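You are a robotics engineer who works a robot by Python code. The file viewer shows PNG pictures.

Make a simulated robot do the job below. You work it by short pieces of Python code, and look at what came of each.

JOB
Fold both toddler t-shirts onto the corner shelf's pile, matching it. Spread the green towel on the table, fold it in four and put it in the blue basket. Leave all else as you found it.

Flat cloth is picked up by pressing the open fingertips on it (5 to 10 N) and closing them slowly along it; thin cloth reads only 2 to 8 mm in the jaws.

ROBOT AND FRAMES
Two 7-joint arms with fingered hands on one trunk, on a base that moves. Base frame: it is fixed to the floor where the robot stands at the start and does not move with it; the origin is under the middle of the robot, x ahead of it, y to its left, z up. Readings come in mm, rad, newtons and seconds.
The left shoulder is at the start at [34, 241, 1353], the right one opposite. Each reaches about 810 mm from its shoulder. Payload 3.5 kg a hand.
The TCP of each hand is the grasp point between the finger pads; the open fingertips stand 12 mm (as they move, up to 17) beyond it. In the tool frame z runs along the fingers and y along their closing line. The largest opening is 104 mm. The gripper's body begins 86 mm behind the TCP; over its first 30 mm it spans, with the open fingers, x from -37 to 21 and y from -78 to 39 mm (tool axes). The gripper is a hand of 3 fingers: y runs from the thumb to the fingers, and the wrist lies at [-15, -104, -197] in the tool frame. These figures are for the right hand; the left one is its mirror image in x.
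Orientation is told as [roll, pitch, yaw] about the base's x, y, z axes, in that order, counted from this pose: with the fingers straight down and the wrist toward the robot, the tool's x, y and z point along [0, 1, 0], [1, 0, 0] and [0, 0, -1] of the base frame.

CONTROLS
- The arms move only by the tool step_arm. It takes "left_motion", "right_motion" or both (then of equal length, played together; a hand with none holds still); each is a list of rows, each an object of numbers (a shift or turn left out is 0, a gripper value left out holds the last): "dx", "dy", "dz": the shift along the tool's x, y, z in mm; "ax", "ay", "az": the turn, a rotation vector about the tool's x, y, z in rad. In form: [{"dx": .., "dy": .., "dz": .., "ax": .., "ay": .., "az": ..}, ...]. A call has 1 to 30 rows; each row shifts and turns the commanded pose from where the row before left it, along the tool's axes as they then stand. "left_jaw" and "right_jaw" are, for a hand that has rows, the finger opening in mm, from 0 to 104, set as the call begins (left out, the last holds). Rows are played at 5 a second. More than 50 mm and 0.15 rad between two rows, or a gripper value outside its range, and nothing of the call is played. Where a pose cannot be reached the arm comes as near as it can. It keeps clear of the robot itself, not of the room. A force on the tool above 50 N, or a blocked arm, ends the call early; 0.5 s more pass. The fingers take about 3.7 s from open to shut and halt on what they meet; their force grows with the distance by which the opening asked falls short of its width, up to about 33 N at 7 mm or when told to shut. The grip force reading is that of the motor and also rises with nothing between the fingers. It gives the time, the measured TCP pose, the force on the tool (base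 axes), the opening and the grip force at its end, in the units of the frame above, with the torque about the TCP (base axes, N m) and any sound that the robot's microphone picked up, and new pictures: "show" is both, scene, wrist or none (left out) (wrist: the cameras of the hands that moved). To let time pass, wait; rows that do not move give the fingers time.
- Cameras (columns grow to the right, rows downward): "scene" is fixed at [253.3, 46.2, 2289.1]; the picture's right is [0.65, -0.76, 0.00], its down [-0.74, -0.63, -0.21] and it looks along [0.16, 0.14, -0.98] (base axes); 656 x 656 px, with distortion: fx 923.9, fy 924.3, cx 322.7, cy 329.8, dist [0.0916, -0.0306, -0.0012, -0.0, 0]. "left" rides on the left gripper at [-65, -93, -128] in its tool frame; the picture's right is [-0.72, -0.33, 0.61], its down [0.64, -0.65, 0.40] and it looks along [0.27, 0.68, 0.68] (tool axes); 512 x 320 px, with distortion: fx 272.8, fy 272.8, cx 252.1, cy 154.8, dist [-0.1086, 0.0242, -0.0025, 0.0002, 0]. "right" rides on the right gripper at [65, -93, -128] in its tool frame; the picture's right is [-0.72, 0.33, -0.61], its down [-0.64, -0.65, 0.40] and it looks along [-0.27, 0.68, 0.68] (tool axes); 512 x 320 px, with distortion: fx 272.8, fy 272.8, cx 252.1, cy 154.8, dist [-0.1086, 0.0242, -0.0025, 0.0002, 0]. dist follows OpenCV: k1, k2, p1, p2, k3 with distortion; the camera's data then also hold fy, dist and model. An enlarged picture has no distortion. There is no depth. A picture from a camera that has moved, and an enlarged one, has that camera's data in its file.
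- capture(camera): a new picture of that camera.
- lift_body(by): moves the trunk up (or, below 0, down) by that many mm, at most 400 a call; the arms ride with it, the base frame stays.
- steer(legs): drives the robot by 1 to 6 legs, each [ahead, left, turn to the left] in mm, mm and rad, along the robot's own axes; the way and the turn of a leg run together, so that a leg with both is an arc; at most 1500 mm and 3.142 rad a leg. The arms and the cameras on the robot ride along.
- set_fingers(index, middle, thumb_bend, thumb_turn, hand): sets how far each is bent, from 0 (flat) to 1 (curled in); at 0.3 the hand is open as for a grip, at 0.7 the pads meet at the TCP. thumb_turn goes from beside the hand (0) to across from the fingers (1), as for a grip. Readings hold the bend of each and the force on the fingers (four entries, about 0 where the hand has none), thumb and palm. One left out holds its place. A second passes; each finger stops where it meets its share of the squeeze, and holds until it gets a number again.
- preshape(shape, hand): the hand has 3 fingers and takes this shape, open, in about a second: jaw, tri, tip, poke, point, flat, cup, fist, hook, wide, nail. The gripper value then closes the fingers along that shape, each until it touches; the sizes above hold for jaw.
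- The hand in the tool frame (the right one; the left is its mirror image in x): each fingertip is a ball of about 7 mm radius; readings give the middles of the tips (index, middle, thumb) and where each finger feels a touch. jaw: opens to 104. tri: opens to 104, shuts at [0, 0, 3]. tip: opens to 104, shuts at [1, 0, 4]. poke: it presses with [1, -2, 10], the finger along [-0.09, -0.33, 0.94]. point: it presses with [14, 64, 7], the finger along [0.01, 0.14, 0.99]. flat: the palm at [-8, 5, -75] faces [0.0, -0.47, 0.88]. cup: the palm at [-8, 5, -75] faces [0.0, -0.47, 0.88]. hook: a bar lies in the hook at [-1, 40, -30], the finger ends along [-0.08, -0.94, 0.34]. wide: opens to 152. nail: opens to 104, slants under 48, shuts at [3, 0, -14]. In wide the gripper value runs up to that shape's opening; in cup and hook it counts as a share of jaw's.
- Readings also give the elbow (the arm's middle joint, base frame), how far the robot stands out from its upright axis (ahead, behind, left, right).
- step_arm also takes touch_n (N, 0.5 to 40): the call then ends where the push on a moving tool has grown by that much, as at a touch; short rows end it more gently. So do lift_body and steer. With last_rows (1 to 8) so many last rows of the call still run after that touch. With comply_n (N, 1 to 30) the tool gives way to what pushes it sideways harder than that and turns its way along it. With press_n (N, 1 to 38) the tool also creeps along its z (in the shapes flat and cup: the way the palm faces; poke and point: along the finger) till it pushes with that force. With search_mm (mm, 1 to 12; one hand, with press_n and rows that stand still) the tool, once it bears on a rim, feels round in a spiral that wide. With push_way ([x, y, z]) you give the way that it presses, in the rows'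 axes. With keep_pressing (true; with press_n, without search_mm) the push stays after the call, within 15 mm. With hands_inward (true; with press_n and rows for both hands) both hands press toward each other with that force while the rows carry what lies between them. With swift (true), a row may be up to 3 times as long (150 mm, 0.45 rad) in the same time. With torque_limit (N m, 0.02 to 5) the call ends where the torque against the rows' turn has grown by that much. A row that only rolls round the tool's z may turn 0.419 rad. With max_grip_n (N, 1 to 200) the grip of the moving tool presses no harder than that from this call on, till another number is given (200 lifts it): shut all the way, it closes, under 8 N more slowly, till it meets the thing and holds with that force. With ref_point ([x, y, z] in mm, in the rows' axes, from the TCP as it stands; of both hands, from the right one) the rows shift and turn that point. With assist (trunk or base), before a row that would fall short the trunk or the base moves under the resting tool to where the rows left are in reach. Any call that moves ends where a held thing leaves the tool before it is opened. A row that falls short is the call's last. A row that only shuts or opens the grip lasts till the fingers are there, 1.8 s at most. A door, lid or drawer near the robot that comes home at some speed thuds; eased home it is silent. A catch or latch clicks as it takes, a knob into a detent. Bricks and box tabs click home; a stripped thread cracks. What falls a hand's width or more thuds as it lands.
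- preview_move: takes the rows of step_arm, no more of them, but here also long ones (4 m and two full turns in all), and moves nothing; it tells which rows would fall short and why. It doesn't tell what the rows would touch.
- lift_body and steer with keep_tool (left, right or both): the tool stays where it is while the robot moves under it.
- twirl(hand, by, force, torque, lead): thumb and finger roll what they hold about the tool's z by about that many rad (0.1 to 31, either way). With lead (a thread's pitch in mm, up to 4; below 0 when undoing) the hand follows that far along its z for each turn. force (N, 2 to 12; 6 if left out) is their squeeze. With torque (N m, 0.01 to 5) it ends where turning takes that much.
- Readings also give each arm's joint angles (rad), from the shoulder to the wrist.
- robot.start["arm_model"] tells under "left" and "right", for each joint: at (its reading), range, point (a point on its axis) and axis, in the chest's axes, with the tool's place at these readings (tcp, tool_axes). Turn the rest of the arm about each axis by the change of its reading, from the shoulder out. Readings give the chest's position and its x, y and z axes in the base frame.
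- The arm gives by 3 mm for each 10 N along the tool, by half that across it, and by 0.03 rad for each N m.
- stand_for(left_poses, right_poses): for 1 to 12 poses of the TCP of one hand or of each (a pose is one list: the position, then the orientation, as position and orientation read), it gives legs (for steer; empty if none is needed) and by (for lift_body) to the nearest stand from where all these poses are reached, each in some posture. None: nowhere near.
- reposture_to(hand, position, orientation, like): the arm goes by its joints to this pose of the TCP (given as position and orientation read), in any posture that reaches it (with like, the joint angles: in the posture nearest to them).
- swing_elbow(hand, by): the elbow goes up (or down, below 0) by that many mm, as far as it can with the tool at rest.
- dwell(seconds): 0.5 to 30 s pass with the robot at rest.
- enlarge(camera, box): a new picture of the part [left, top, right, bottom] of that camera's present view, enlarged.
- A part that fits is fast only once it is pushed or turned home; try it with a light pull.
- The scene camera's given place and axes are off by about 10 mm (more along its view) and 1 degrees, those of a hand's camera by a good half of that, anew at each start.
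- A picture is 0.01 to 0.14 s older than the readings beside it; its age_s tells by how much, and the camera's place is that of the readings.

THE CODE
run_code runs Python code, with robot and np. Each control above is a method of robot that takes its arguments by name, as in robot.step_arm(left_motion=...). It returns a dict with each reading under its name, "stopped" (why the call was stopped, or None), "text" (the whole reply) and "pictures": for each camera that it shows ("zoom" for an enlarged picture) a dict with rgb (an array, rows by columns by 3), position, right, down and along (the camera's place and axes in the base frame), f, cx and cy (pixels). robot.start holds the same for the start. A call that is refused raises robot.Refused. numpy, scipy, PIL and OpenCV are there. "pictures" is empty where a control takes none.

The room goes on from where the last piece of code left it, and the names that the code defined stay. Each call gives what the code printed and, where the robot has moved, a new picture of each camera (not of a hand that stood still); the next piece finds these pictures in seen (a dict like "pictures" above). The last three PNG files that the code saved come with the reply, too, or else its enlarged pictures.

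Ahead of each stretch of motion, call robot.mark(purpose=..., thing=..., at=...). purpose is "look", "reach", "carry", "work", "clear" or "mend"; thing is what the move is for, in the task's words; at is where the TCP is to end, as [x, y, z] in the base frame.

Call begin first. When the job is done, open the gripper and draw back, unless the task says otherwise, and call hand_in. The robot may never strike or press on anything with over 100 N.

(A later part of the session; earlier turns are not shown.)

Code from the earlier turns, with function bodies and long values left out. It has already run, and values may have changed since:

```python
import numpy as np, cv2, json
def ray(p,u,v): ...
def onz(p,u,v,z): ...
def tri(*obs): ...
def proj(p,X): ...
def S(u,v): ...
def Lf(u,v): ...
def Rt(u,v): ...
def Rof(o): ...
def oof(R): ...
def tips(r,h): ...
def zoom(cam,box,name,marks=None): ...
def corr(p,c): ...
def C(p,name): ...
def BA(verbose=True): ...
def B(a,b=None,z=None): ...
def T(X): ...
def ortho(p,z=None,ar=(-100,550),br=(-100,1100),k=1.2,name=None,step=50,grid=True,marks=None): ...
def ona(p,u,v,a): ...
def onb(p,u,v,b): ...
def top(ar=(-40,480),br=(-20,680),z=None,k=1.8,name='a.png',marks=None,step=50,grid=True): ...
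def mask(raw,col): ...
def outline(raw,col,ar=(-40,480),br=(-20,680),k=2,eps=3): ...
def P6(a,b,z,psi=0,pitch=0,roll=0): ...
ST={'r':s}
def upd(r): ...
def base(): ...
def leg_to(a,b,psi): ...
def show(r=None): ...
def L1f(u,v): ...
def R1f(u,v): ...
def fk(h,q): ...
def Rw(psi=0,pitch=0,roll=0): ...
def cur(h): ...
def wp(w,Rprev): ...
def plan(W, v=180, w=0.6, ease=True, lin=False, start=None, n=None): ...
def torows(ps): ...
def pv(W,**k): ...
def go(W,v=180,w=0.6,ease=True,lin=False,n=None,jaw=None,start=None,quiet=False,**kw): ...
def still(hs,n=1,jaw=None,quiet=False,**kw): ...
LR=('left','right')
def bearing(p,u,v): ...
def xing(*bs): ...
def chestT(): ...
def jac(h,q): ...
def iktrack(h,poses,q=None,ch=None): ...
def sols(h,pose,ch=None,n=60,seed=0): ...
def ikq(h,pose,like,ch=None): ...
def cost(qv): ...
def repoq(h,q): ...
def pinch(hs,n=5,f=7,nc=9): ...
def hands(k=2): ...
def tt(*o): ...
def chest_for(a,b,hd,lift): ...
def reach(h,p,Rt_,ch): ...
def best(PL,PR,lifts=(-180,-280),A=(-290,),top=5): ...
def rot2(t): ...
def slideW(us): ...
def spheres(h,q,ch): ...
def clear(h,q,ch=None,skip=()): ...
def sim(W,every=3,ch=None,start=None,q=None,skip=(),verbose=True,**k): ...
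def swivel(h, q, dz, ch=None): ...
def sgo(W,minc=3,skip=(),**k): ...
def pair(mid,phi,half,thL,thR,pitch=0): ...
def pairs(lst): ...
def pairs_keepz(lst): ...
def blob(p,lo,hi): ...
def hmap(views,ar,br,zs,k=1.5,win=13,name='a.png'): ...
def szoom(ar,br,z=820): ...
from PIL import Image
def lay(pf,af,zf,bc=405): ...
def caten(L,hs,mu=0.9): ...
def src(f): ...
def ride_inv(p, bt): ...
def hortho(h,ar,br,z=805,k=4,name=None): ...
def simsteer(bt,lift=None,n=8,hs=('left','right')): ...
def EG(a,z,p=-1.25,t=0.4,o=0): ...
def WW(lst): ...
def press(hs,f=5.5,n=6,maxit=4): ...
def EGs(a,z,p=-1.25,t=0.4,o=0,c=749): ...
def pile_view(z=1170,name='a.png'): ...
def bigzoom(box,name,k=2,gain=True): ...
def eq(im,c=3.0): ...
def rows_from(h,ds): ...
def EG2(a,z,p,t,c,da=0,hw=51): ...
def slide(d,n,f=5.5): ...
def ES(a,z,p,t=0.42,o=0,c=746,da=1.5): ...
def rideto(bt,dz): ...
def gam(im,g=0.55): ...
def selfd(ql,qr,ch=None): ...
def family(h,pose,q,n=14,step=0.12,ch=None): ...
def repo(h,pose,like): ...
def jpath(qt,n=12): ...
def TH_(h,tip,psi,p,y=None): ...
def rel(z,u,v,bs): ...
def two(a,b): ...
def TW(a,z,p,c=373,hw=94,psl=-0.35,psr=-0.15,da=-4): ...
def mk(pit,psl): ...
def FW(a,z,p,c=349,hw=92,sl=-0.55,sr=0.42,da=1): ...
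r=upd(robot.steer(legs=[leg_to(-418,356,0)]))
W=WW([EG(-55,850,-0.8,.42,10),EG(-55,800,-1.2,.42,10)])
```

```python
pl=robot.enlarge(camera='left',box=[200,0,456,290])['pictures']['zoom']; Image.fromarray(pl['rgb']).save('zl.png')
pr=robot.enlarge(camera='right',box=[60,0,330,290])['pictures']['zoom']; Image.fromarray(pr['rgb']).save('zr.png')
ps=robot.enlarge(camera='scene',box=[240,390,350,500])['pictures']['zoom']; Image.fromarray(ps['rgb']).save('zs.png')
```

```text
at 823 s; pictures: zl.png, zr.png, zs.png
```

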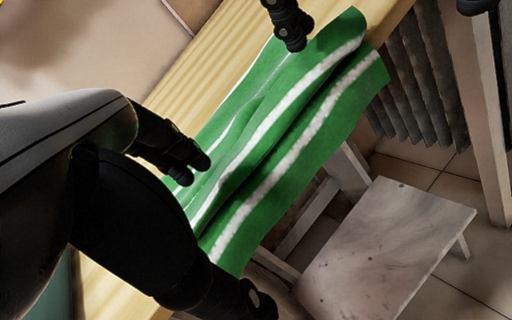

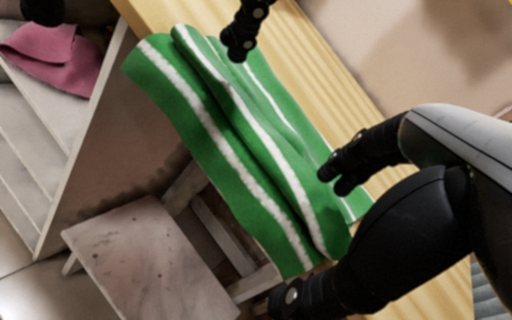

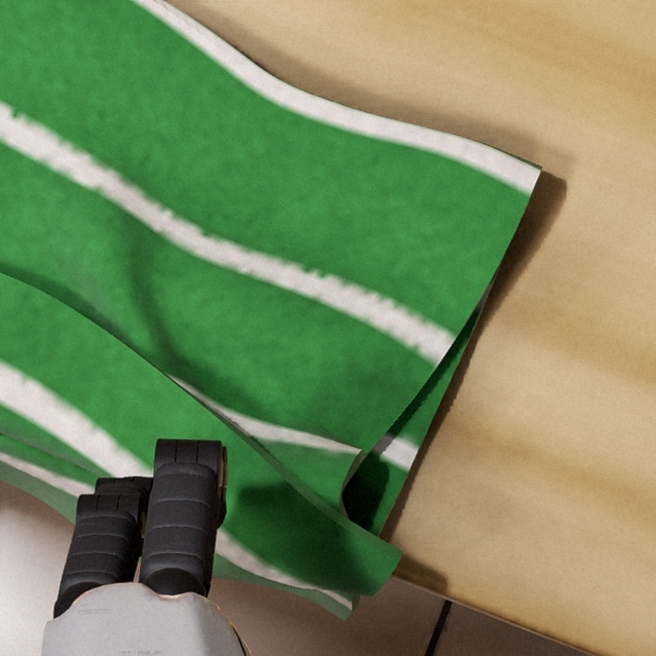

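```python
print('flap R corner',tt((ps,'scene',401,550),(pl,'left',353,6)))
print('flap R stripe end',tt((ps,'scene',368,594),(pl,'left',362,38)))
print('bottom R corner',tt((ps,'scene',345,618),(pl,'left',390,80)))
print('bottom R corner',tt((pr,'right',285,280),(pl,'left',390,80)))
pl2=robot.enlarge(camera='left',box=[290,0,430,120])['pictures']['zoom']; Image.fromarray(gam(pl2['rgb']) if False else pl2['rgb']).resize((1024,640),Image.LANCZOS).save('zl.png')
pr2=robot.enlarge(camera='right',box=[70,5,230,140])['pictures']['zoom']; Image.fromarray(pr2['rgb']).resize((1024,640),Image.LANCZOS).save('zr.png')
pr3=robot.enlarge(camera='right',box=[170,130,330,270])['pictures']['zoom']; Image.fromarray(pr3['rgb']).resize((1024,640),Image.LANCZOS).save('zr2.png')
```

```text
flap R corner (array([  4., 223., 829.]), [0.4, 0.4])
flap R stripe end (array([ -6., 231., 806.]), [3.9, 3.9])
bottom R corner (array([-14., 235., 758.]), [0.7, 0.7])
bottom R corner (array([-13., 234., 756.]), [0.0, 0.0])
at 823 s; pictures: zl.png, zr.png, zr2.png
```

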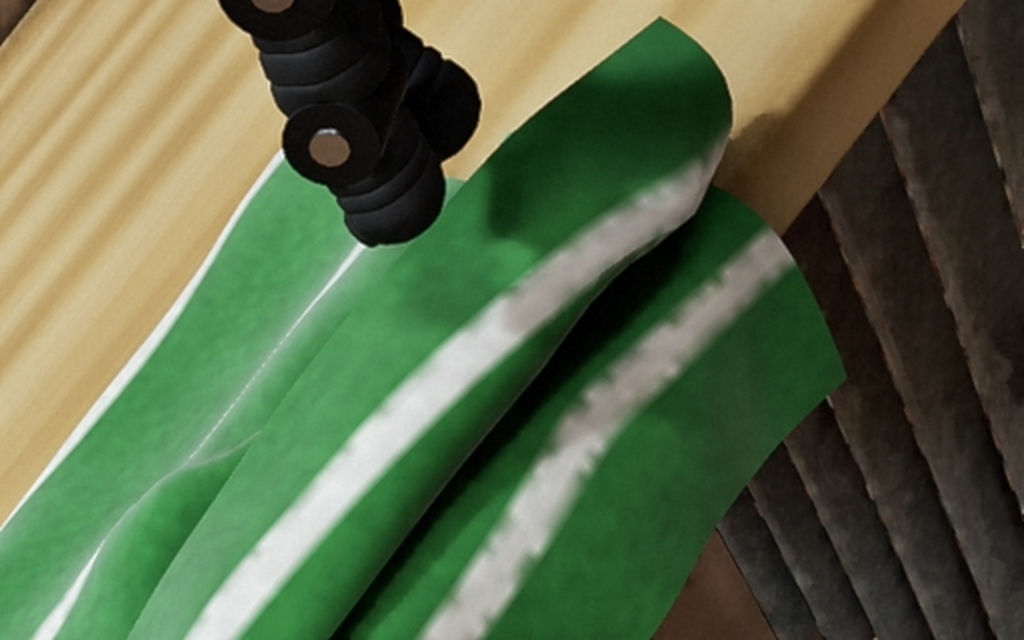

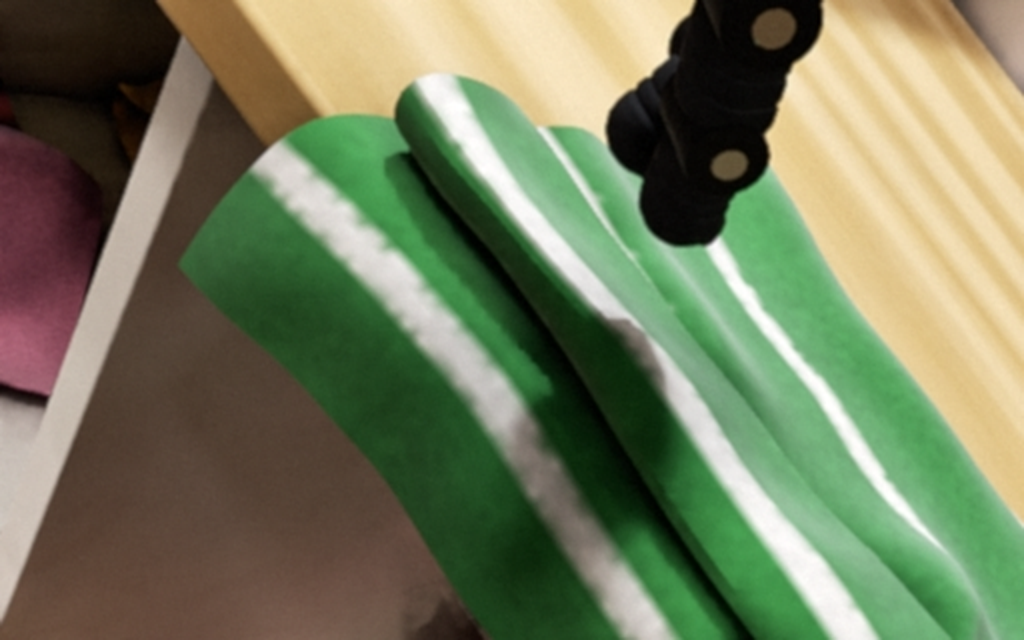

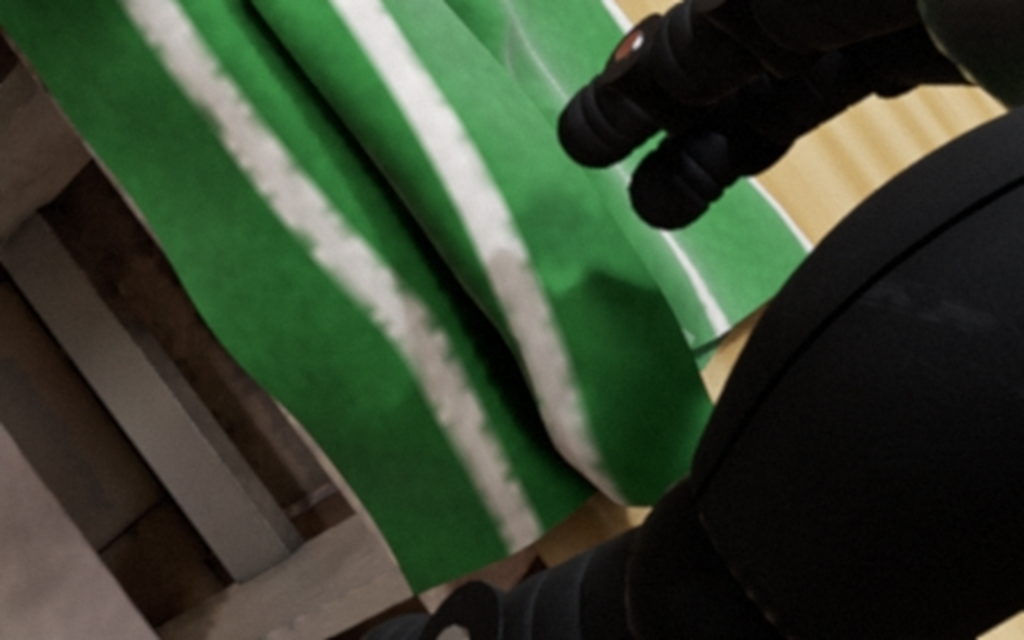

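```python
robot.mark(purpose="mend",thing="green towel: pin it near the fold, thumbs behind the doubled flap",at=list(B(49,427,816)))
for h in LR: r=upd(robot.set_fingers(thumb_bend=0.68,hand=h))
for h in LR: print(h,r[h+'_fingertips'],r[h+'_bend'])
W={'left':[(20,427,856,-0.3,0.0,0),(50,427,845,-0.3,0.045,0),(50,427,823,-0.3,0.045,0)],
   'right':[(18,275,858,0.3,0.0,0),(45,275,848,0.3,0.045,0),(45,275,823,0.3,0.045,0)]}
r=sgo(W)
for h in LR: print(h,np.array([T(x) for x in tips(r,h)]).round(1))
_=top(ar=(-80,200),br=(180,520),z=808,k=2.6,name='a.png',step=25); hands()
```

```text
left [[-6.4, 50.8, 3.9], [11.5, 51.0, 4.2], [-4.8, -11.6, 3.6]] [0.36, 0.36, 0.69, 0.99]
right [[5.1, 45.0, 3.9], [-11.1, 46.1, 4.2], [4.2, -12.2, 3.5]] [0.4, 0.4, 0.69, 0.99]
left min clearance (89, 'hand', 'table') row 5 of 5 max err 0 end q [ 0.47  0.24 -0.68  1.88  0.16 -1.44  0.45] elb [-233.  650.  939.]
right min clearance (89, 'hand', 'table') row 5 of 5 max err 0 end q [ 0.36  0.14 -0.54  1.91  0.09 -1.46  0.29] elb [-258.   85.  925.]
t 826.5 stop: None base [-417.243  352.661    0.002] chest [-374.  354. 1213.]
  left [ 50.  427.1 822.9] rpy [ 0.002  0.047 -0.302] F [-0.7  0.7  1.3] gap 47.4 grip 0.0 elb [-233.  649.  938.] q [ 0.46  0.24 -0.67  1.88  0.16 -1.44  0.44]
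  right [ 45.3 275.  823. ] rpy [0.005 0.045 0.297] F [ 0.7 -0.  -1.6] gap 42.0 grip 0.1 elb [-244.   61.  933.] q [ 0.42  0.23 -0.63  1.91  0.15 -1.45  0.41]
left [[ 96.3 406.  816.6]
 [101.8 423.  816.3]
 [ 37.3 426.1 819.8]]
right [[ 86.6 293.  817.1]
 [ 92.4 277.8 816.7]
 [ 33.6 275.5 820. ]]
at 826 s; pictures: scene, right, left, a.png, h.png
```

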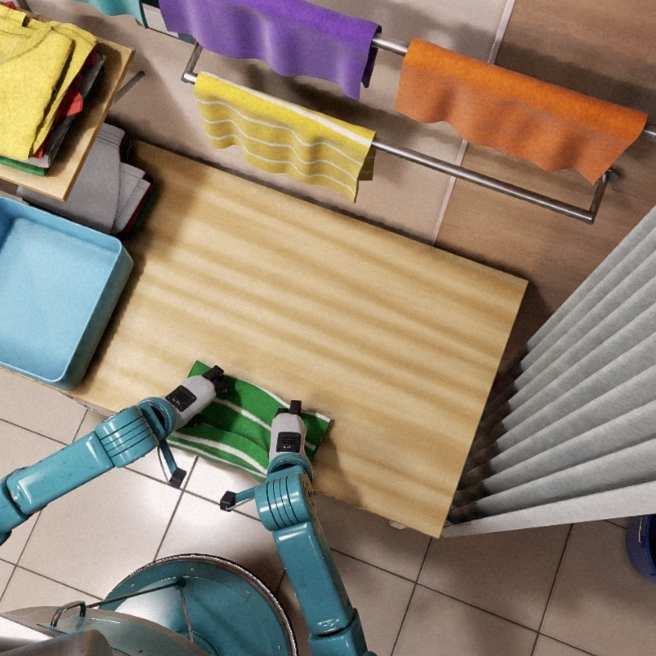

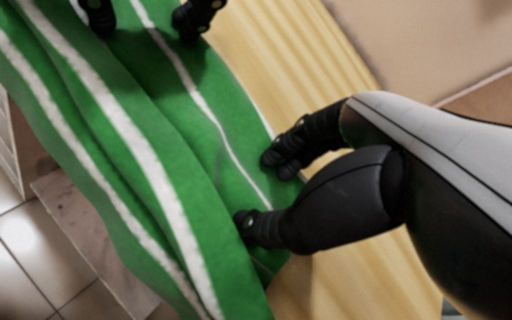

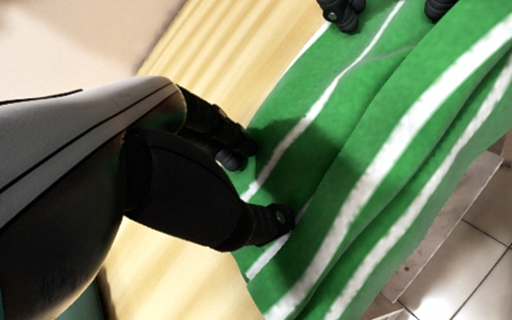

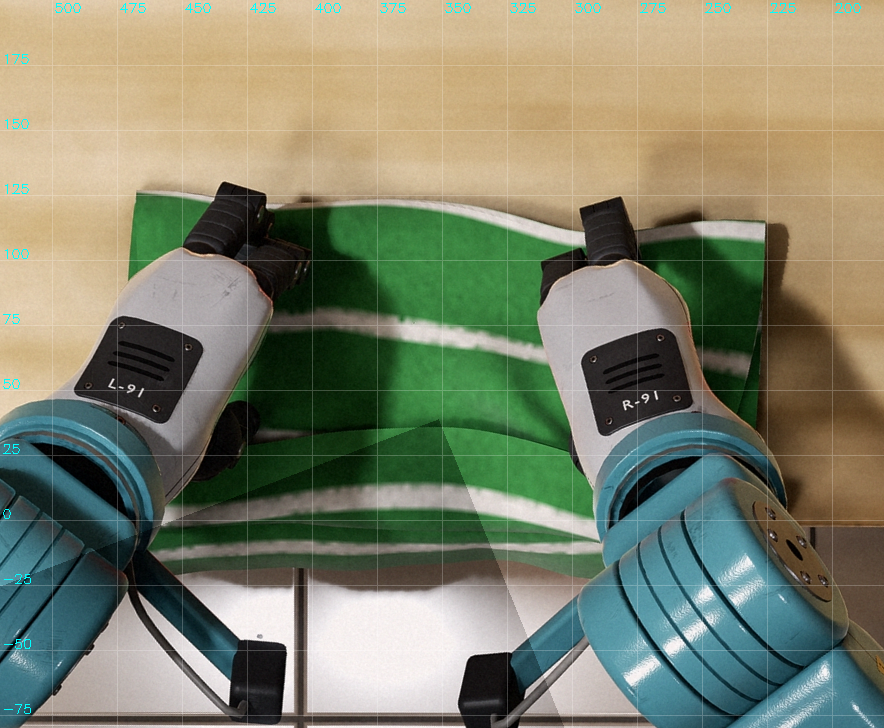

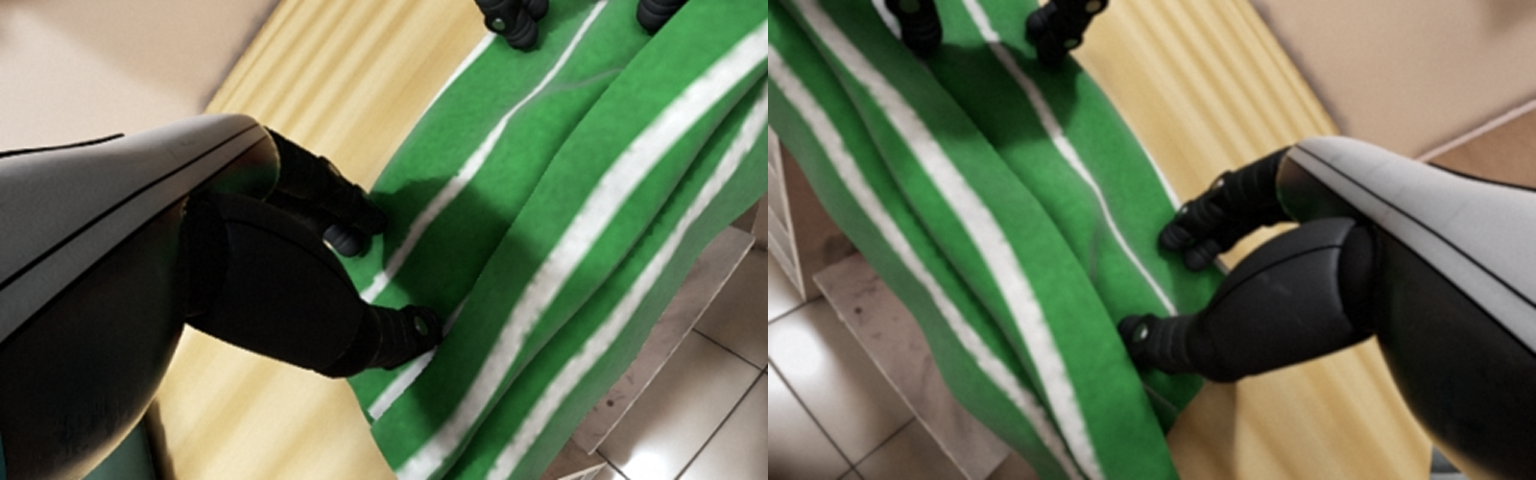

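```python
robot.mark(purpose="mend",thing="green towel: sweep the doubled flap open with the thumbs",at=list(B(50,427,818)))
r=press(LR,f=4,n=4)
for h in LR: print(h,np.array([T(x) for x in tips(r,h)]).round(1))
if not r['stopped']:
    for h in ('right','left'): r=upd(robot.set_fingers(thumb_bend=0.22,hand=h))
show()
for h in LR: print(h,np.array([T(x) for x in tips(r,h)]).round(1))
_=top(ar=(-80,200),br=(180,520),z=808,k=2.6,name='a.png',step=25); hands()
```

```text
pressed [(819.6, 3.0), (817.2, 4.2)]
left [[ 96.  406.  813.7]
 [101.4 423.1 813.4]
 [ 36.9 426.  816.5]]
right [[ 86.4 293.1 811.7]
 [ 92.2 277.9 811.3]
 [ 33.4 275.7 814.1]]
t 830.7 stop: None base [-417.243  352.661    0.002] chest [-374.  354. 1213.]
  left [ 49.4 427.1 819.6] rpy [ 0.002  0.042 -0.301] F [0.4 1.4 3.2] gap 97.4 grip 0.1 elb [-236.  650.  938.] q [ 0.46  0.24 -0.68  1.88  0.16 -1.42  0.45]
  right [ 45.2 275.3 817. ] rpy [0.003 0.033 0.295] F [ 0.3 -0.1  3.5] gap 97.0 grip 0.0 elb [-248.   60.  932.] q [ 0.41  0.23 -0.63  1.9   0.14 -1.42  0.41]
left [[ 95.8 406.  813.6]
 [101.3 423.  813.3]
 [ -8.5 445.9 820.7]]
right [[ 86.6 293.2 811.6]
 [ 92.3 278.  811.2]
 [-16.6 253.8 820.8]]
at 832 s; pictures: scene, right, left, a.png, h.png
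```

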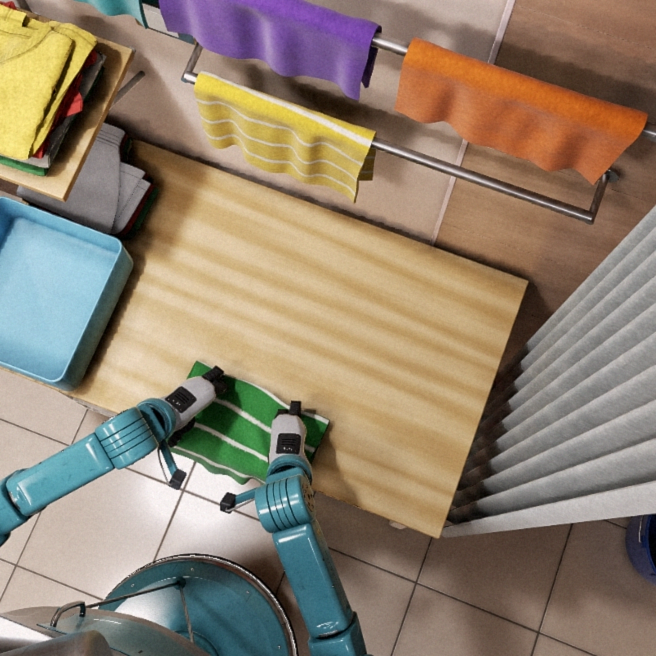

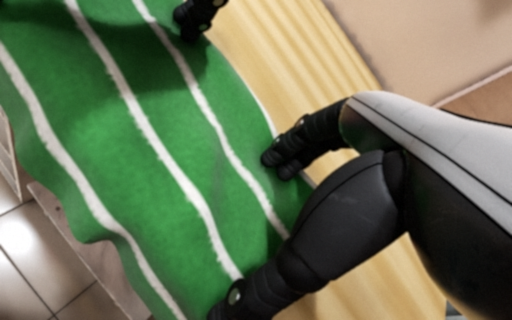

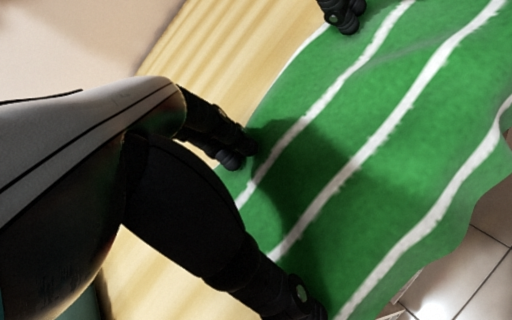

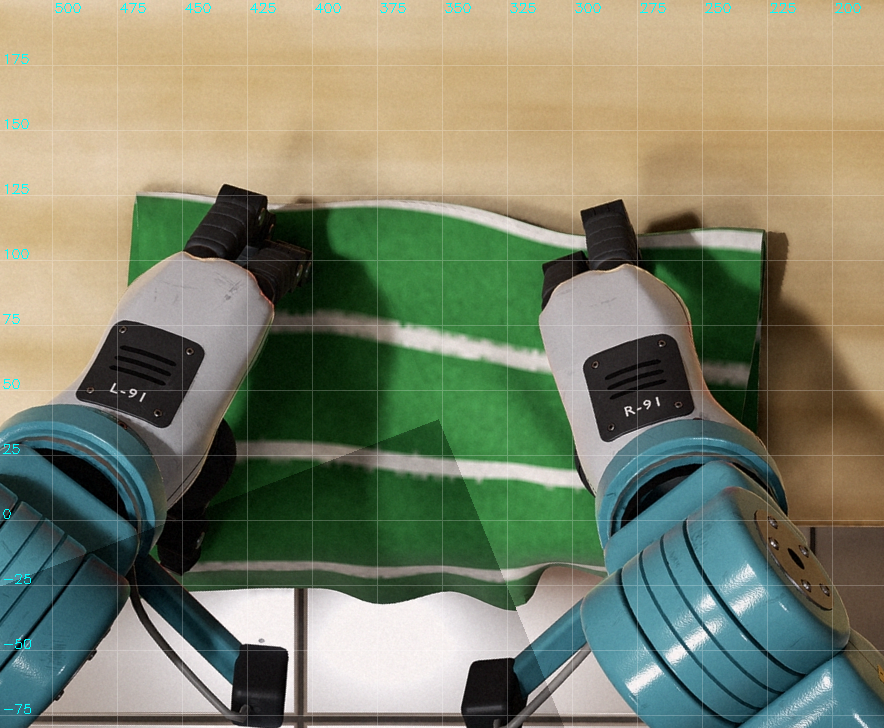

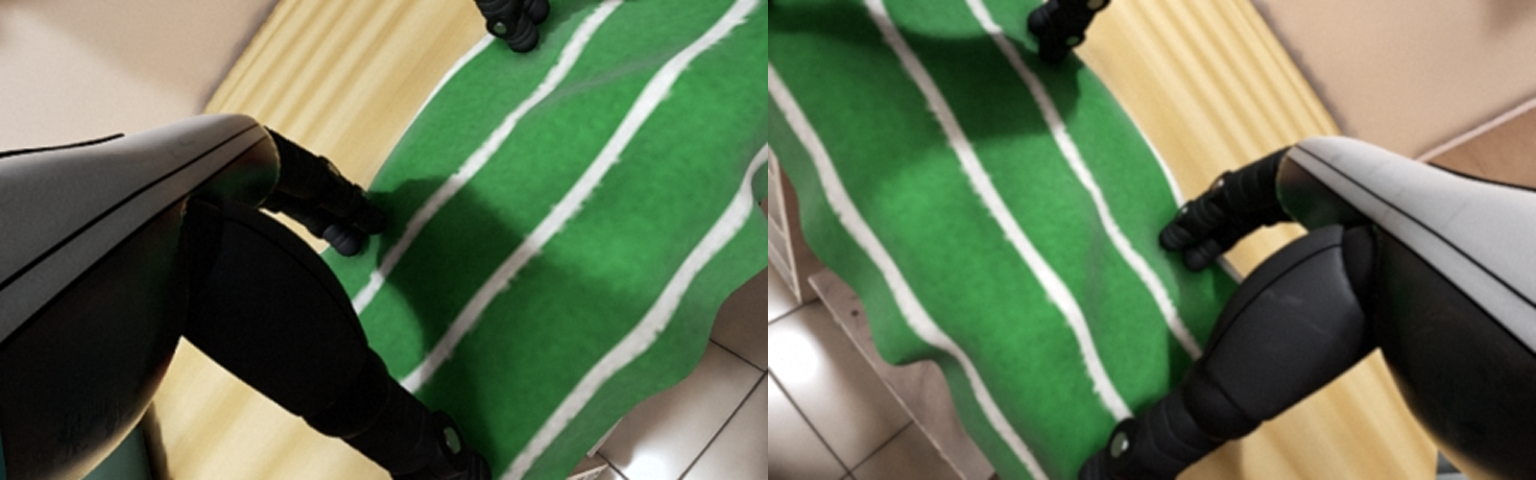

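```python
robot.mark(purpose="work",thing="green towel: draw the halved towel back onto the table",at=list(B(160,427,818)))
wt=np.array([.5,1,1,1,1,1,1,1,1,.5]);wt/=wt.sum()
r=upd(robot.step_arm(left_motion=rows_from('left',[np.array([110.,0,0])*w for w in wt]),right_motion=rows_from('right',[np.array([123.,0,0])*w for w in wt]),press_n=4)); show()
for h in LR: print(h,np.array([T(x) for x in tips(r,h)]).round(1))
_=top(ar=(-20,290),br=(180,520),z=808,k=2.6,name='a.png',step=25); hands()
```

```text
t 834.8 stop: None base [-417.243  352.661    0.002] chest [-375.  354. 1213.]
  left [159.  427.  818.8] rpy [ 0.002  0.04  -0.302] F [-2.7  0.8  4.3] gap 100.7 grip 0.0 elb [-163.  615.  977.] q [ 0.73  0.12 -0.62  1.38  0.26 -1.24  0.3 ]
  right [167.  275.8 817.1] rpy [0.002 0.037 0.301] F [-2.7 -0.1  4.1] gap 94.7 grip 0.2 elb [-162.   97.  977.] q [ 0.73  0.11 -0.58  1.35  0.26 -1.22  0.26]
left [[205.3 406.7 812.7]
 [208.6 423.  813. ]
 [ 98.1 448.1 821.6]]
right [[206.5 294.7 810.8]
 [212.6 278.9 811.3]
 [105.4 253.9 821.2]]
at 835 s; pictures: scene, right, left, a.png, h.png
```

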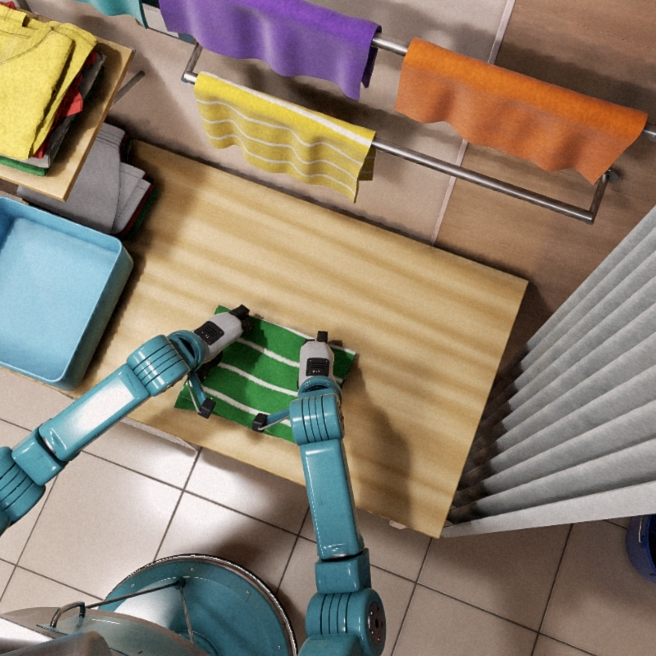

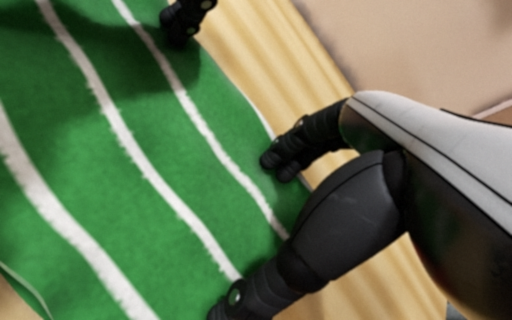

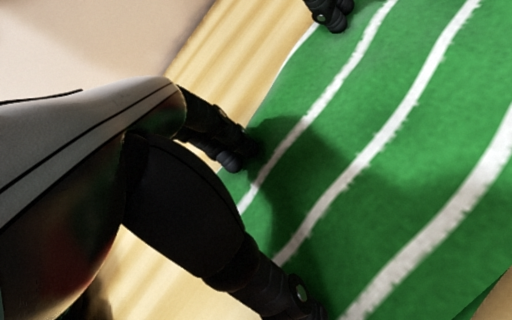

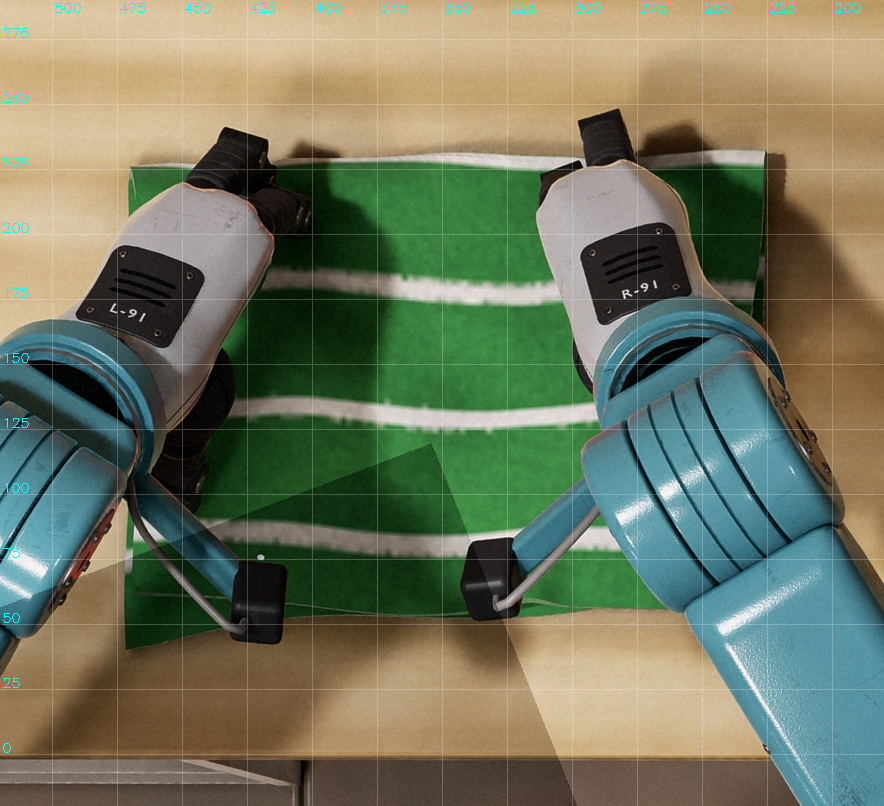

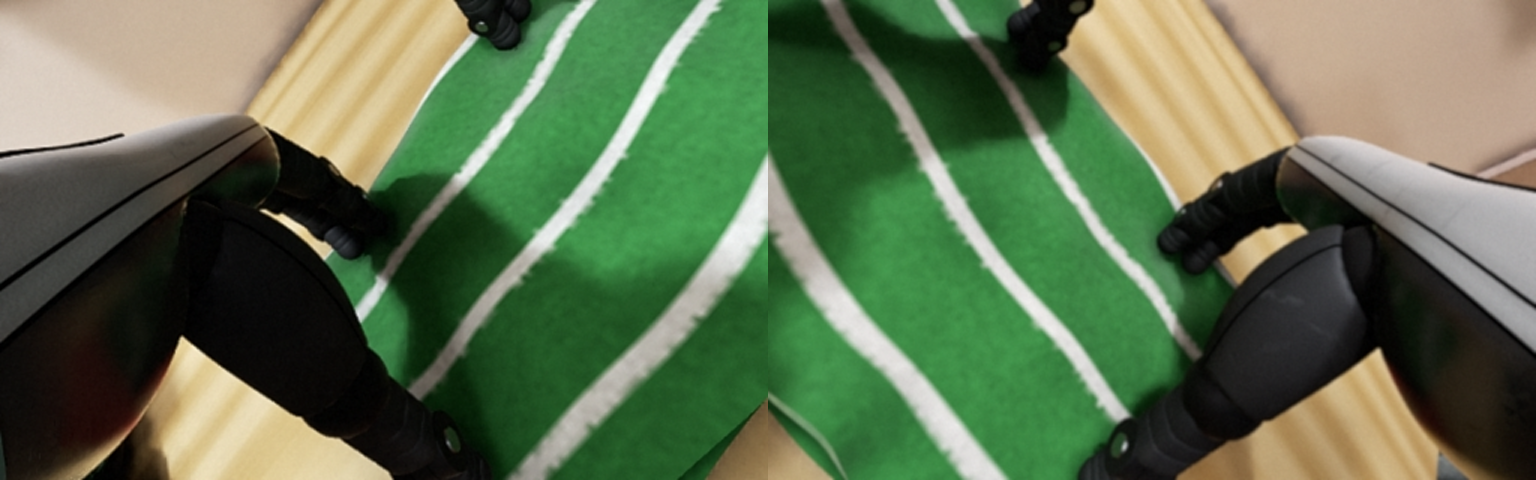

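```python
raw=top(ar=(20,130),br=(215,490),z=806,k=4,name='a.png',step=25)
Image.fromarray(eq(raw) if False else raw).save('b.png')
def rotW(ctr,ang,shift=(0,0),n=6,start=None,z=None,pitch=None):
    W={}
    for h in LR:
        p,R=start[h] if start else cur(h); rpy=oof(R); W[h]=[]
        for u in np.linspace(0,1,n+1)[1:]:
            x=np.array(ctr)+np.array(shift)*u+rot2(ang*u)@(p[:2]-np.array(ctr))
            W[h].append((x[0],x[1],p[2] if z is None else z,rpy[2]+ang*u,rpy[1] if pitch is None else pitch,0))
    return W
for ang in (0.8,1.1,1.57,-0.8,-1.1):
    print('ang',ang); res=sim(rotW((140,349),ang),verbose=False)
    print(min(selfd(a[0],b[0]) for a,b in zip(res['left'][0],res['right'][0])))
```

```text
ang 0.8
left min clearance (69, 'fore', 'basket') row 0 of 8 max err 0 end q [ 0.56 -0.09 -0.64  1.53 -0.36 -1.66  1.06] elb [-208.  551.  950.]
right min clearance (83, 'hand', 'table') row 0 of 8 max err 0 end q [ 1.18 -0.09 -0.58  0.4   0.97 -1.02 -0.98] elb [ -82.  156. 1086.]
(34, 'cam', 'cam')
ang 1.1
left min clearance (69, 'fore', 'basket') row 0 of 11 max err 0 end q [ 0.56 -0.22 -0.63  1.43 -0.52 -1.79  1.31] elb [-211.  514.  957.]
right min clearance (83, 'hand', 'table') row 0 of 11 max err 23 end q [ 1.26 -0.15 -0.57  0.24  1.06 -1.09 -1.32] elb [ -76.  174. 1108.]
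(10, 'cam', 'cam')
ang 1.57
left min clearance (69, 'fore', 'basket') row 0 of 15 max err 0 end q [ 0.68 -0.39 -0.61  1.1  -0.56 -1.97  1.81] elb [-191.  464.  993.]
right min clearance (83, 'hand', 'table') row 0 of 15 max err 54 end q [ 1.35 -0.16 -1.37  0.23  1.87 -1.17 -1.66] elb [ -76.  190. 1119.]
(-33, 'cam', 'cam')
ang -0.8
left min clearance (62, 'fore', 'basket') row 3 of 8 max err 0 end q [ 1.17 -0.07 -0.63  0.46  0.99 -1.03 -0.94] elb [ -84.  557. 1081.]
right min clearance (83, 'hand', 'table') row 0 of 8 max err 0 end q [ 0.55 -0.09 -0.58  1.52 -0.37 -1.62  1.01] elb [-209.  157.  949.]
(34, 'cam', 'cam')
ang -1.1
left min clearance (62, 'fore', 'basket') row 3 of 11 max err 24 end q [ 1.24 -0.11 -0.74  0.35  1.19 -1.09 -1.25] elb [ -78.  544. 1099.]
right min clearance (83, 'hand', 'table') row 0 of 11 max err 0 end q [ 0.54 -0.21 -0.58  1.44 -0.55 -1.76  1.27] elb [-213.  192.  955.]
(14, 'cam', 'cam')
at 835 s; pictures: a.png, b.png
```

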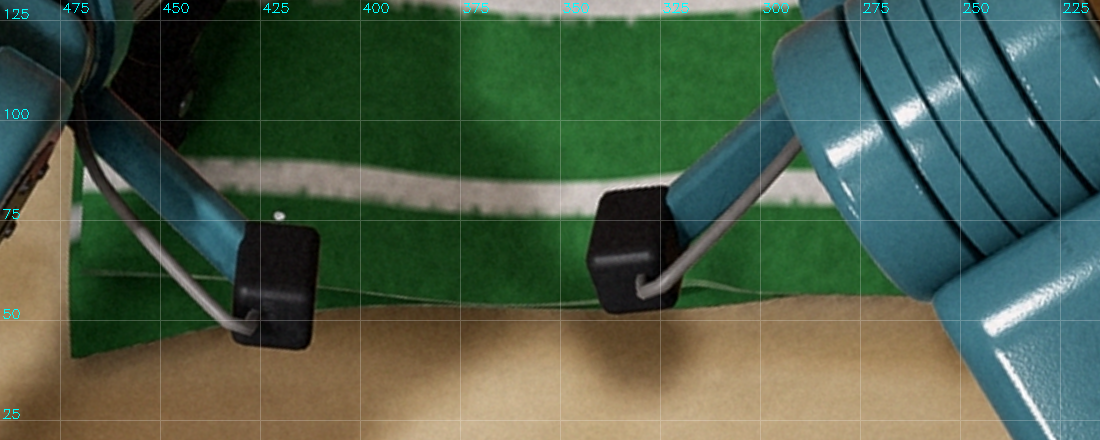

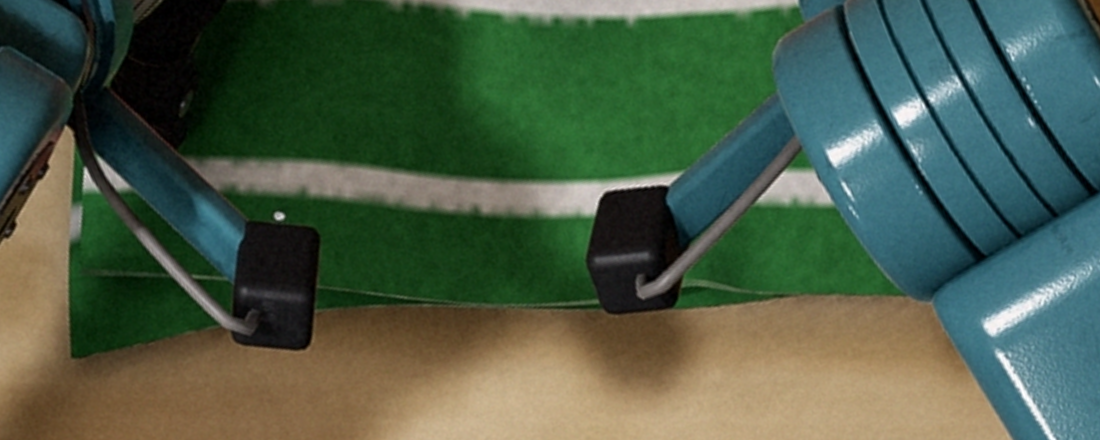

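```python
robot.mark(purpose="work",thing="green towel: turn the halved towel for the cross fold",at=list(B(200,415,815)))
# pitch about the fingertips till the thumbs bear too
W={}
for h in LR:
    p,R=cur(h); f=np.mean([T(x) for x in tips(ST['r'],h)[:2]],0); psi=oof(R)[2]; R2=Rw(psi,-0.04,0)
    x=f-R2@(R.T@(f-p)); W[h]=[(*x,psi,-0.04,0)]
print(W)
st={h:wp(W[h][0],None) for h in LR}
W2=rotW((140,349),-0.82,shift=(-5,22),start=st)
res=sim(W2,start=st,verbose=False)
r=go(W,n=3,press_n=4.5)
for h in LR: print(h,np.array([T(x) for x in tips(r,h)]).round(1))
if not r['stopped']:
    r=sgo(rotW((140,349),-0.82,shift=(-5,22)),n=14,press_n=4.5)
for h in LR: print(h,np.array([T(x) for x in tips(r,h)]).round(1))
_=top(ar=(-40,320),br=(190,550),z=808,k=2.4,name='a.png',step=25); hands()
```

```text
{'left': [(np.float64(158.7030499626113), np.float64(427.08265354222135), np.float64(814.8423607327375), np.float64(-0.30199999999999994), -0.04, 0)], 'right': [(np.float64(166.69206581527203), np.float64(275.6644871702727), np.float64(813.7005461649997), np.float64(0.30100000000000016), -0.04, 0)]}
left min clearance (52, 'fore', 'basket') row 4 of 8 max err 0 end q [ 1.08  0.06 -0.67  0.65  1.11 -1.04 -0.96] elb [ -95.  595. 1055.]
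right min clearance (79, 'hand', 'table') row 0 of 8 max err 0 end q [ 0.5  -0.17 -0.61  1.49 -0.53 -1.58  1.06] elb [-224.  180.  946.]
t 836.0 stop: None base [-417.243  352.661    0.002] chest [-375.  354. 1213.]
  left [158.8 427.  815.6] rpy [-0.005 -0.037 -0.303] F [-2.   1.   4.3] gap 101.5 grip 0.1 elb [-176.  623.  967.] q [ 0.67  0.15 -0.62  1.44  0.23 -1.16  0.32]
  right [167.  275.5 814.3] rpy [ 0.    -0.033  0.302] F [-0.9  0.   4. ] gap 95.8 grip 0.2 elb [-175.   91.  968.] q [ 0.68  0.13 -0.58  1.4   0.23 -1.15  0.27]
left [[205.3 406.5 813.4]
 [208.6 422.8 813.4]
 [ 96.4 448.5 814.4]]
right [[207.6 294.6 811.4]
 [212.9 278.8 811.7]
 [105.4 253.6 813.8]]
left min clearance (52, 'fore', 'basket') row 7 of 14 max err 0 end q [ 1.07  0.05 -0.65  0.65  1.09 -1.05 -0.96] elb [ -96.  594. 1054.]
right min clearance (80, 'hand', 'table') row 0 of 14 max err 0 end q [ 0.5  -0.16 -0.61  1.49 -0.52 -1.59  1.06] elb [-223.  179.  946.]
t 839.1 stop: None base [-417.243  352.661    0.002] chest [-375.  354. 1213.]
  left [205.4 412.  815.4] rpy [ 0.002 -0.038 -1.115] F [-1.6  1.7  4.3] gap 102.2 grip 0.1 elb [ -96.  595. 1052.] q [ 1.07  0.05 -0.64  0.67  1.08 -1.05 -0.95]
  right [101.8 300.1 813.7] rpy [ 0.    -0.037 -0.516] F [ 3.9 -1.9  5.9] gap 97.9 grip 0.1 elb [-223.  182.  946.] q [ 0.5  -0.17 -0.59  1.49 -0.54 -1.57  1.05]
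left [[222.6 363.2 813.7]
 [236.6 373.  813.4]
 [177.1 472.  813.8]]
right [[146.6 281.9 811.3]
 [138.  266.8 811.1]
 [ 42.8 326.3 811.6]]
at 839 s; pictures: scene, right, left, a.png, h.png
```

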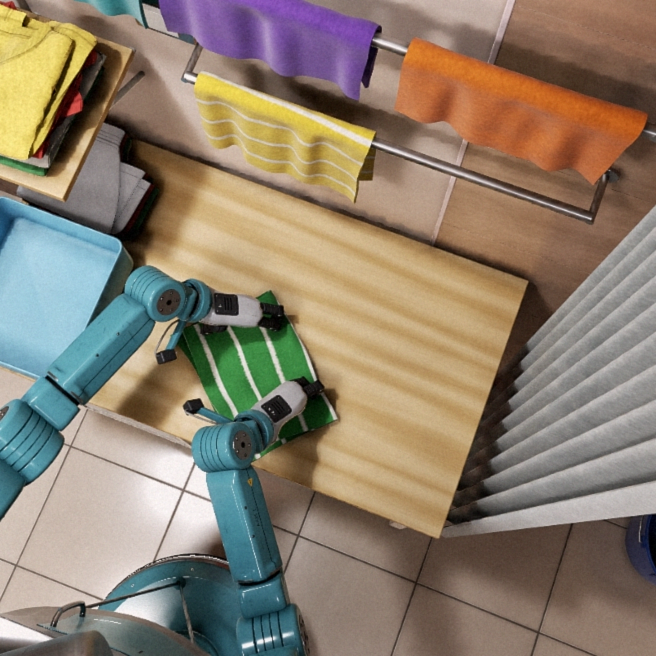

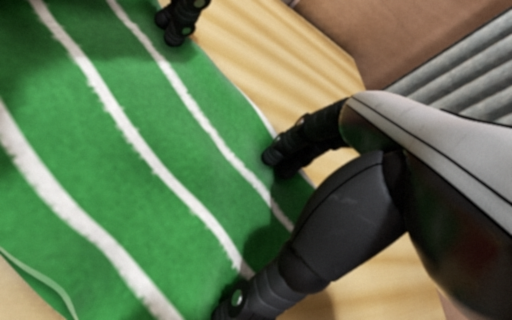

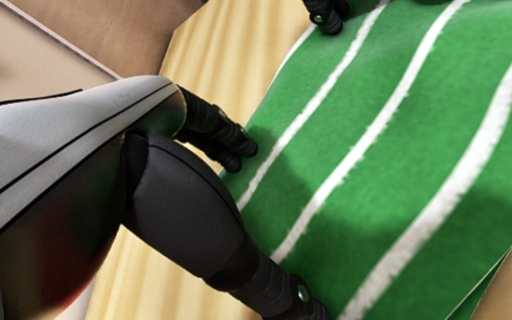

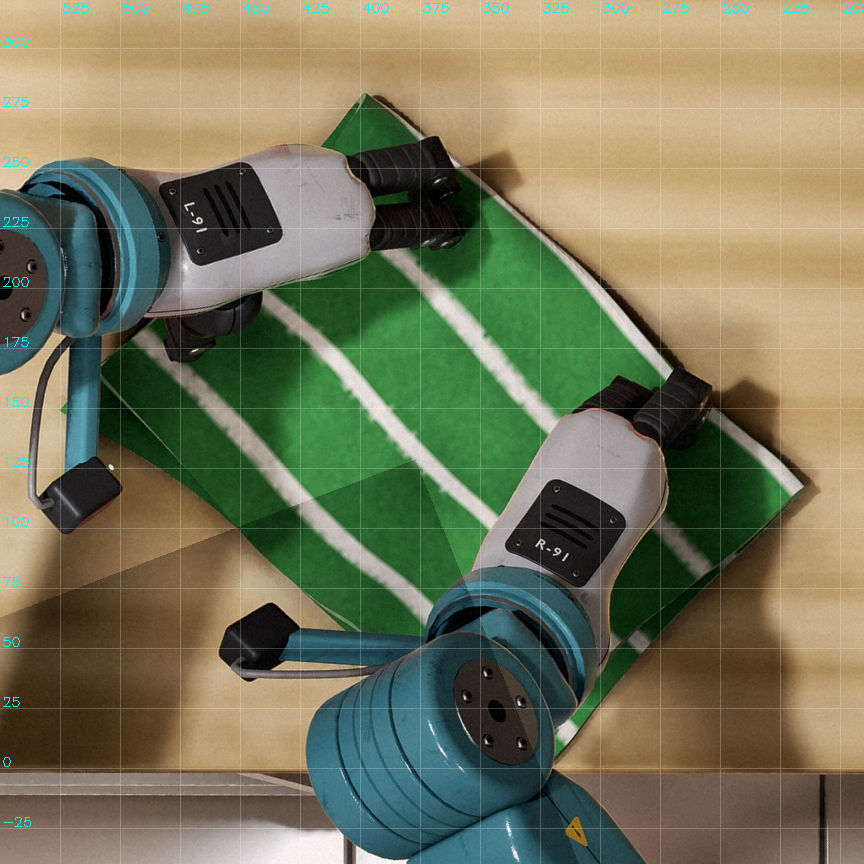

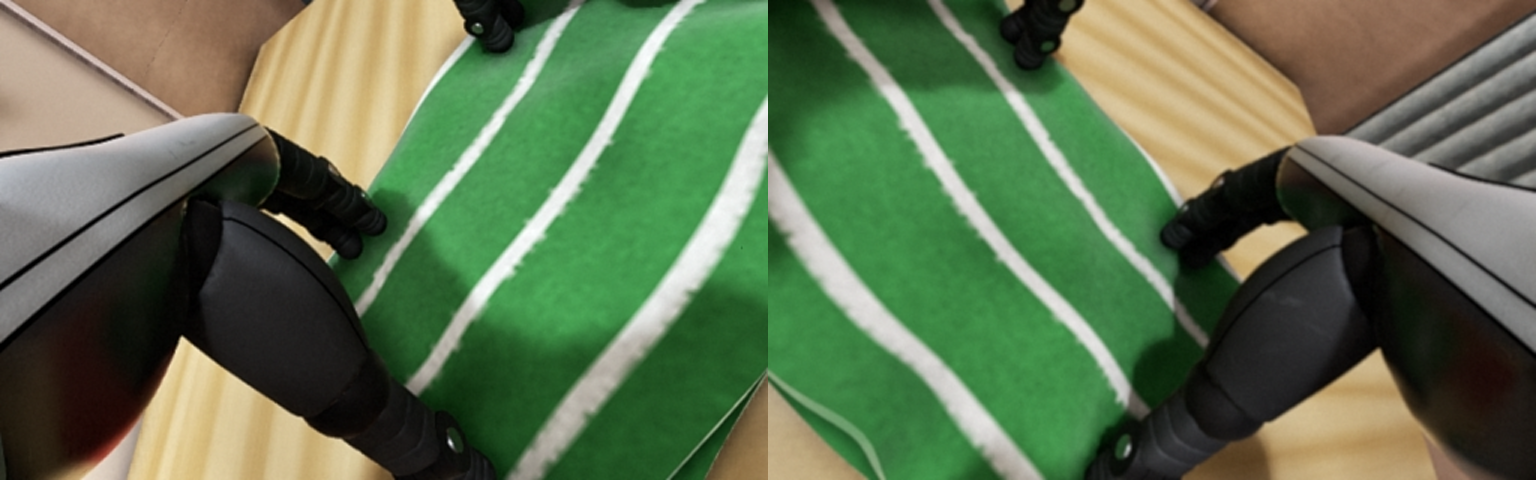

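```python
def VF(c,yaw,z,hw,t,p=0.0):
    d=rot2(yaw)@np.array([0,hw]); return (c[0]+d[0],c[1]+d[1],z,yaw-t,p,0),(c[0]-d[0],c[1]-d[1],z,yaw+t,p,0)
robot.mark(purpose="reach",thing="green towel: press across its short side",at=list(B(90,391,815)))
W=WW([VF((153.6,356),-0.80,834,76,0.3,-0.02),VF((147,356),-0.3,842,68,0.36),VF((138,356),0.3,842,59,0.4),VF((129,355),0.80,834,54,0.41),VF((129,355),0.82,823,54,0.41)])
res=sim(W,every=3,w=0.7)
print([selfd(a[0],b[0]) for a,b in zip(res['left'][0],res['right'][0])])
print(pv(W) if False else '')
```

```text
left min clearance (63, 'fore', 'basket') row 5 of 15 max err 0 end q [ 0.58 -0.06 -0.76  1.55 -0.31 -1.66  1.1 ] elb [-202.  558.  952.]
   0 [205. 412. 815.] elb [ -97.  595. 1052.] q [ 1.07  0.06 -0.64  0.67  1.07 -1.05 -0.95] err 0 0.0 (79, 'fore', 'basket')
   3 [196. 414. 840.] elb [-113.  622. 1030.] q [ 0.98  0.15 -0.69  1.02  0.88 -1.08 -0.48] err 0 0.0 (71, 'fore', 'basket')
   6 [161. 421. 842.] elb [-147.  644.  996.] q [ 0.82  0.23 -0.71  1.4   0.56 -1.17  0.06] err 0 0.0 (64, 'fore', 'basket')
   9 [132. 416. 842.] elb [-173.  631.  971.] q [ 0.7   0.18 -0.71  1.59  0.22 -1.33  0.49] err 0 0.0 (80, 'fore', 'basket')
   12 [105. 404. 841.] elb [-191.  594.  956.] q [ 0.62  0.06 -0.74  1.65 -0.1  -1.55  0.84] err 0 0.0 (107, 'hand', 'table')
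   15 [ 90. 392. 823.] elb [-202.  558.  952.] q [ 0.58 -0.06 -0.76  1.55 -0.31 -1.66  1.1 ] err 0 0.0 (89, 'hand', 'table')
right min clearance (79, 'hand', 'table') row 0 of 15 max err 0 end q [ 0.97  0.06 -0.6   0.91  0.96 -1.2  -0.89] elb [-113.  113. 1028.]
   0 [102. 300. 814.] elb [-224.  182.  946.] q [ 0.5  -0.17 -0.59  1.49 -0.54 -1.57  1.05] err 0 0.0 (79, 'hand', 'table')
   3 [108. 298. 840.] elb [-216.  158.  945.] q [ 0.52 -0.1  -0.57  1.62 -0.34 -1.55  0.78] err 0 0.0 (106, 'hand', 'table')
   6 [131. 291. 842.] elb [-196.  120.  953.] q [ 0.59  0.03 -0.54  1.6   0.01 -1.39  0.42] err 0 0.0 (108, 'hand', 'table')
   9 [149. 296. 842.] elb [-169.   96.  972.] q [ 0.7   0.11 -0.54  1.47  0.38 -1.26  0.03] err 0 0.0 (108, 'hand', 'table')
   12 [162. 307. 841.] elb [-138.   92. 1000.] q [ 0.84  0.12 -0.58  1.23  0.73 -1.21 -0.44] err 0 0.0 (107, 'hand', 'table')
   15 [168. 318. 823.] elb [-113.  113. 1028.] q [ 0.97  0.06 -0.6   0.91  0.96 -1.2  -0.89] err 0 0.0 (89, 'hand', 'table')
[(41, 'cam', 'cam'), (40, 'cam', 'cam'), (40, 'cam', 'cam'), (38, 'cam', 'cam'), (37, 'cam', 'cam'), (36, 'cam', 'cam'), (34, 'cam', 'cam'), (31, 'cam', 'cam'), (28, 'cam', 'cam'), (27, 'cam', 'cam'), (26, 'cam', 'cam'), (25, 'cam', 'cam'), (22, 'cam', 'cam'), (19, 'cam', 'cam'), (19, 'cam', 'cam'), (19, 'cam', 'cam')]
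at 839 s; pictures: none, as the robot has not moved
```

```python
r=sgo(W,w=0.7,jaw=104)
if r['stopped'] and 'held thing' in r['stopped']: print('false stop')
for h in LR: print(h,np.array([T(x) for x in tips(r,h)]).round(1))
_=top(ar=(-40,320),br=(190,550),z=808,k=2.4,name='a.png',step=25); hands()
```

```text
left min clearance (63, 'fore', 'basket') row 5 of 15 max err 0 end q [ 0.58 -0.06 -0.76  1.55 -0.31 -1.66  1.1 ] elb [-202.  558.  952.]
right min clearance (79, 'hand', 'table') row 0 of 15 max err 0 end q [ 0.97  0.06 -0.6   0.91  0.96 -1.2  -0.89] elb [-113.  113. 1028.]
t 843.2 stop: None base [-417.243  352.661    0.002] chest [-374.  354. 1214.]
  left [ 90.5 391.4 821.4] rpy [0.002 0.002 0.404] F [-1.   1.4  0.2] gap 95.0 grip 0.0 elb [-192.  569.  957.] q [ 0.62 -0.02 -0.83  1.54 -0.25 -1.66  1.16]
  right [166.8 318.6 819. ] rpy [ 0.003 -0.002  1.224] F [ 0.   0.3 -1. ] gap 100.3 grip 0.0 elb [-106.   95. 1038.] q [ 1.02  0.13 -0.8   0.91  1.13 -1.1  -0.83]
left [[147.  409.1 818.1]
 [140.5 425.2 817.5]
 [ 36.5 367.8 821.1]]
right [[180.9 376.1 815.4]
 [197.8 370.1 814.8]
 [146.9 262.6 818.6]]
at 845 s; pictures: scene, right, left, a.png, h.png
```

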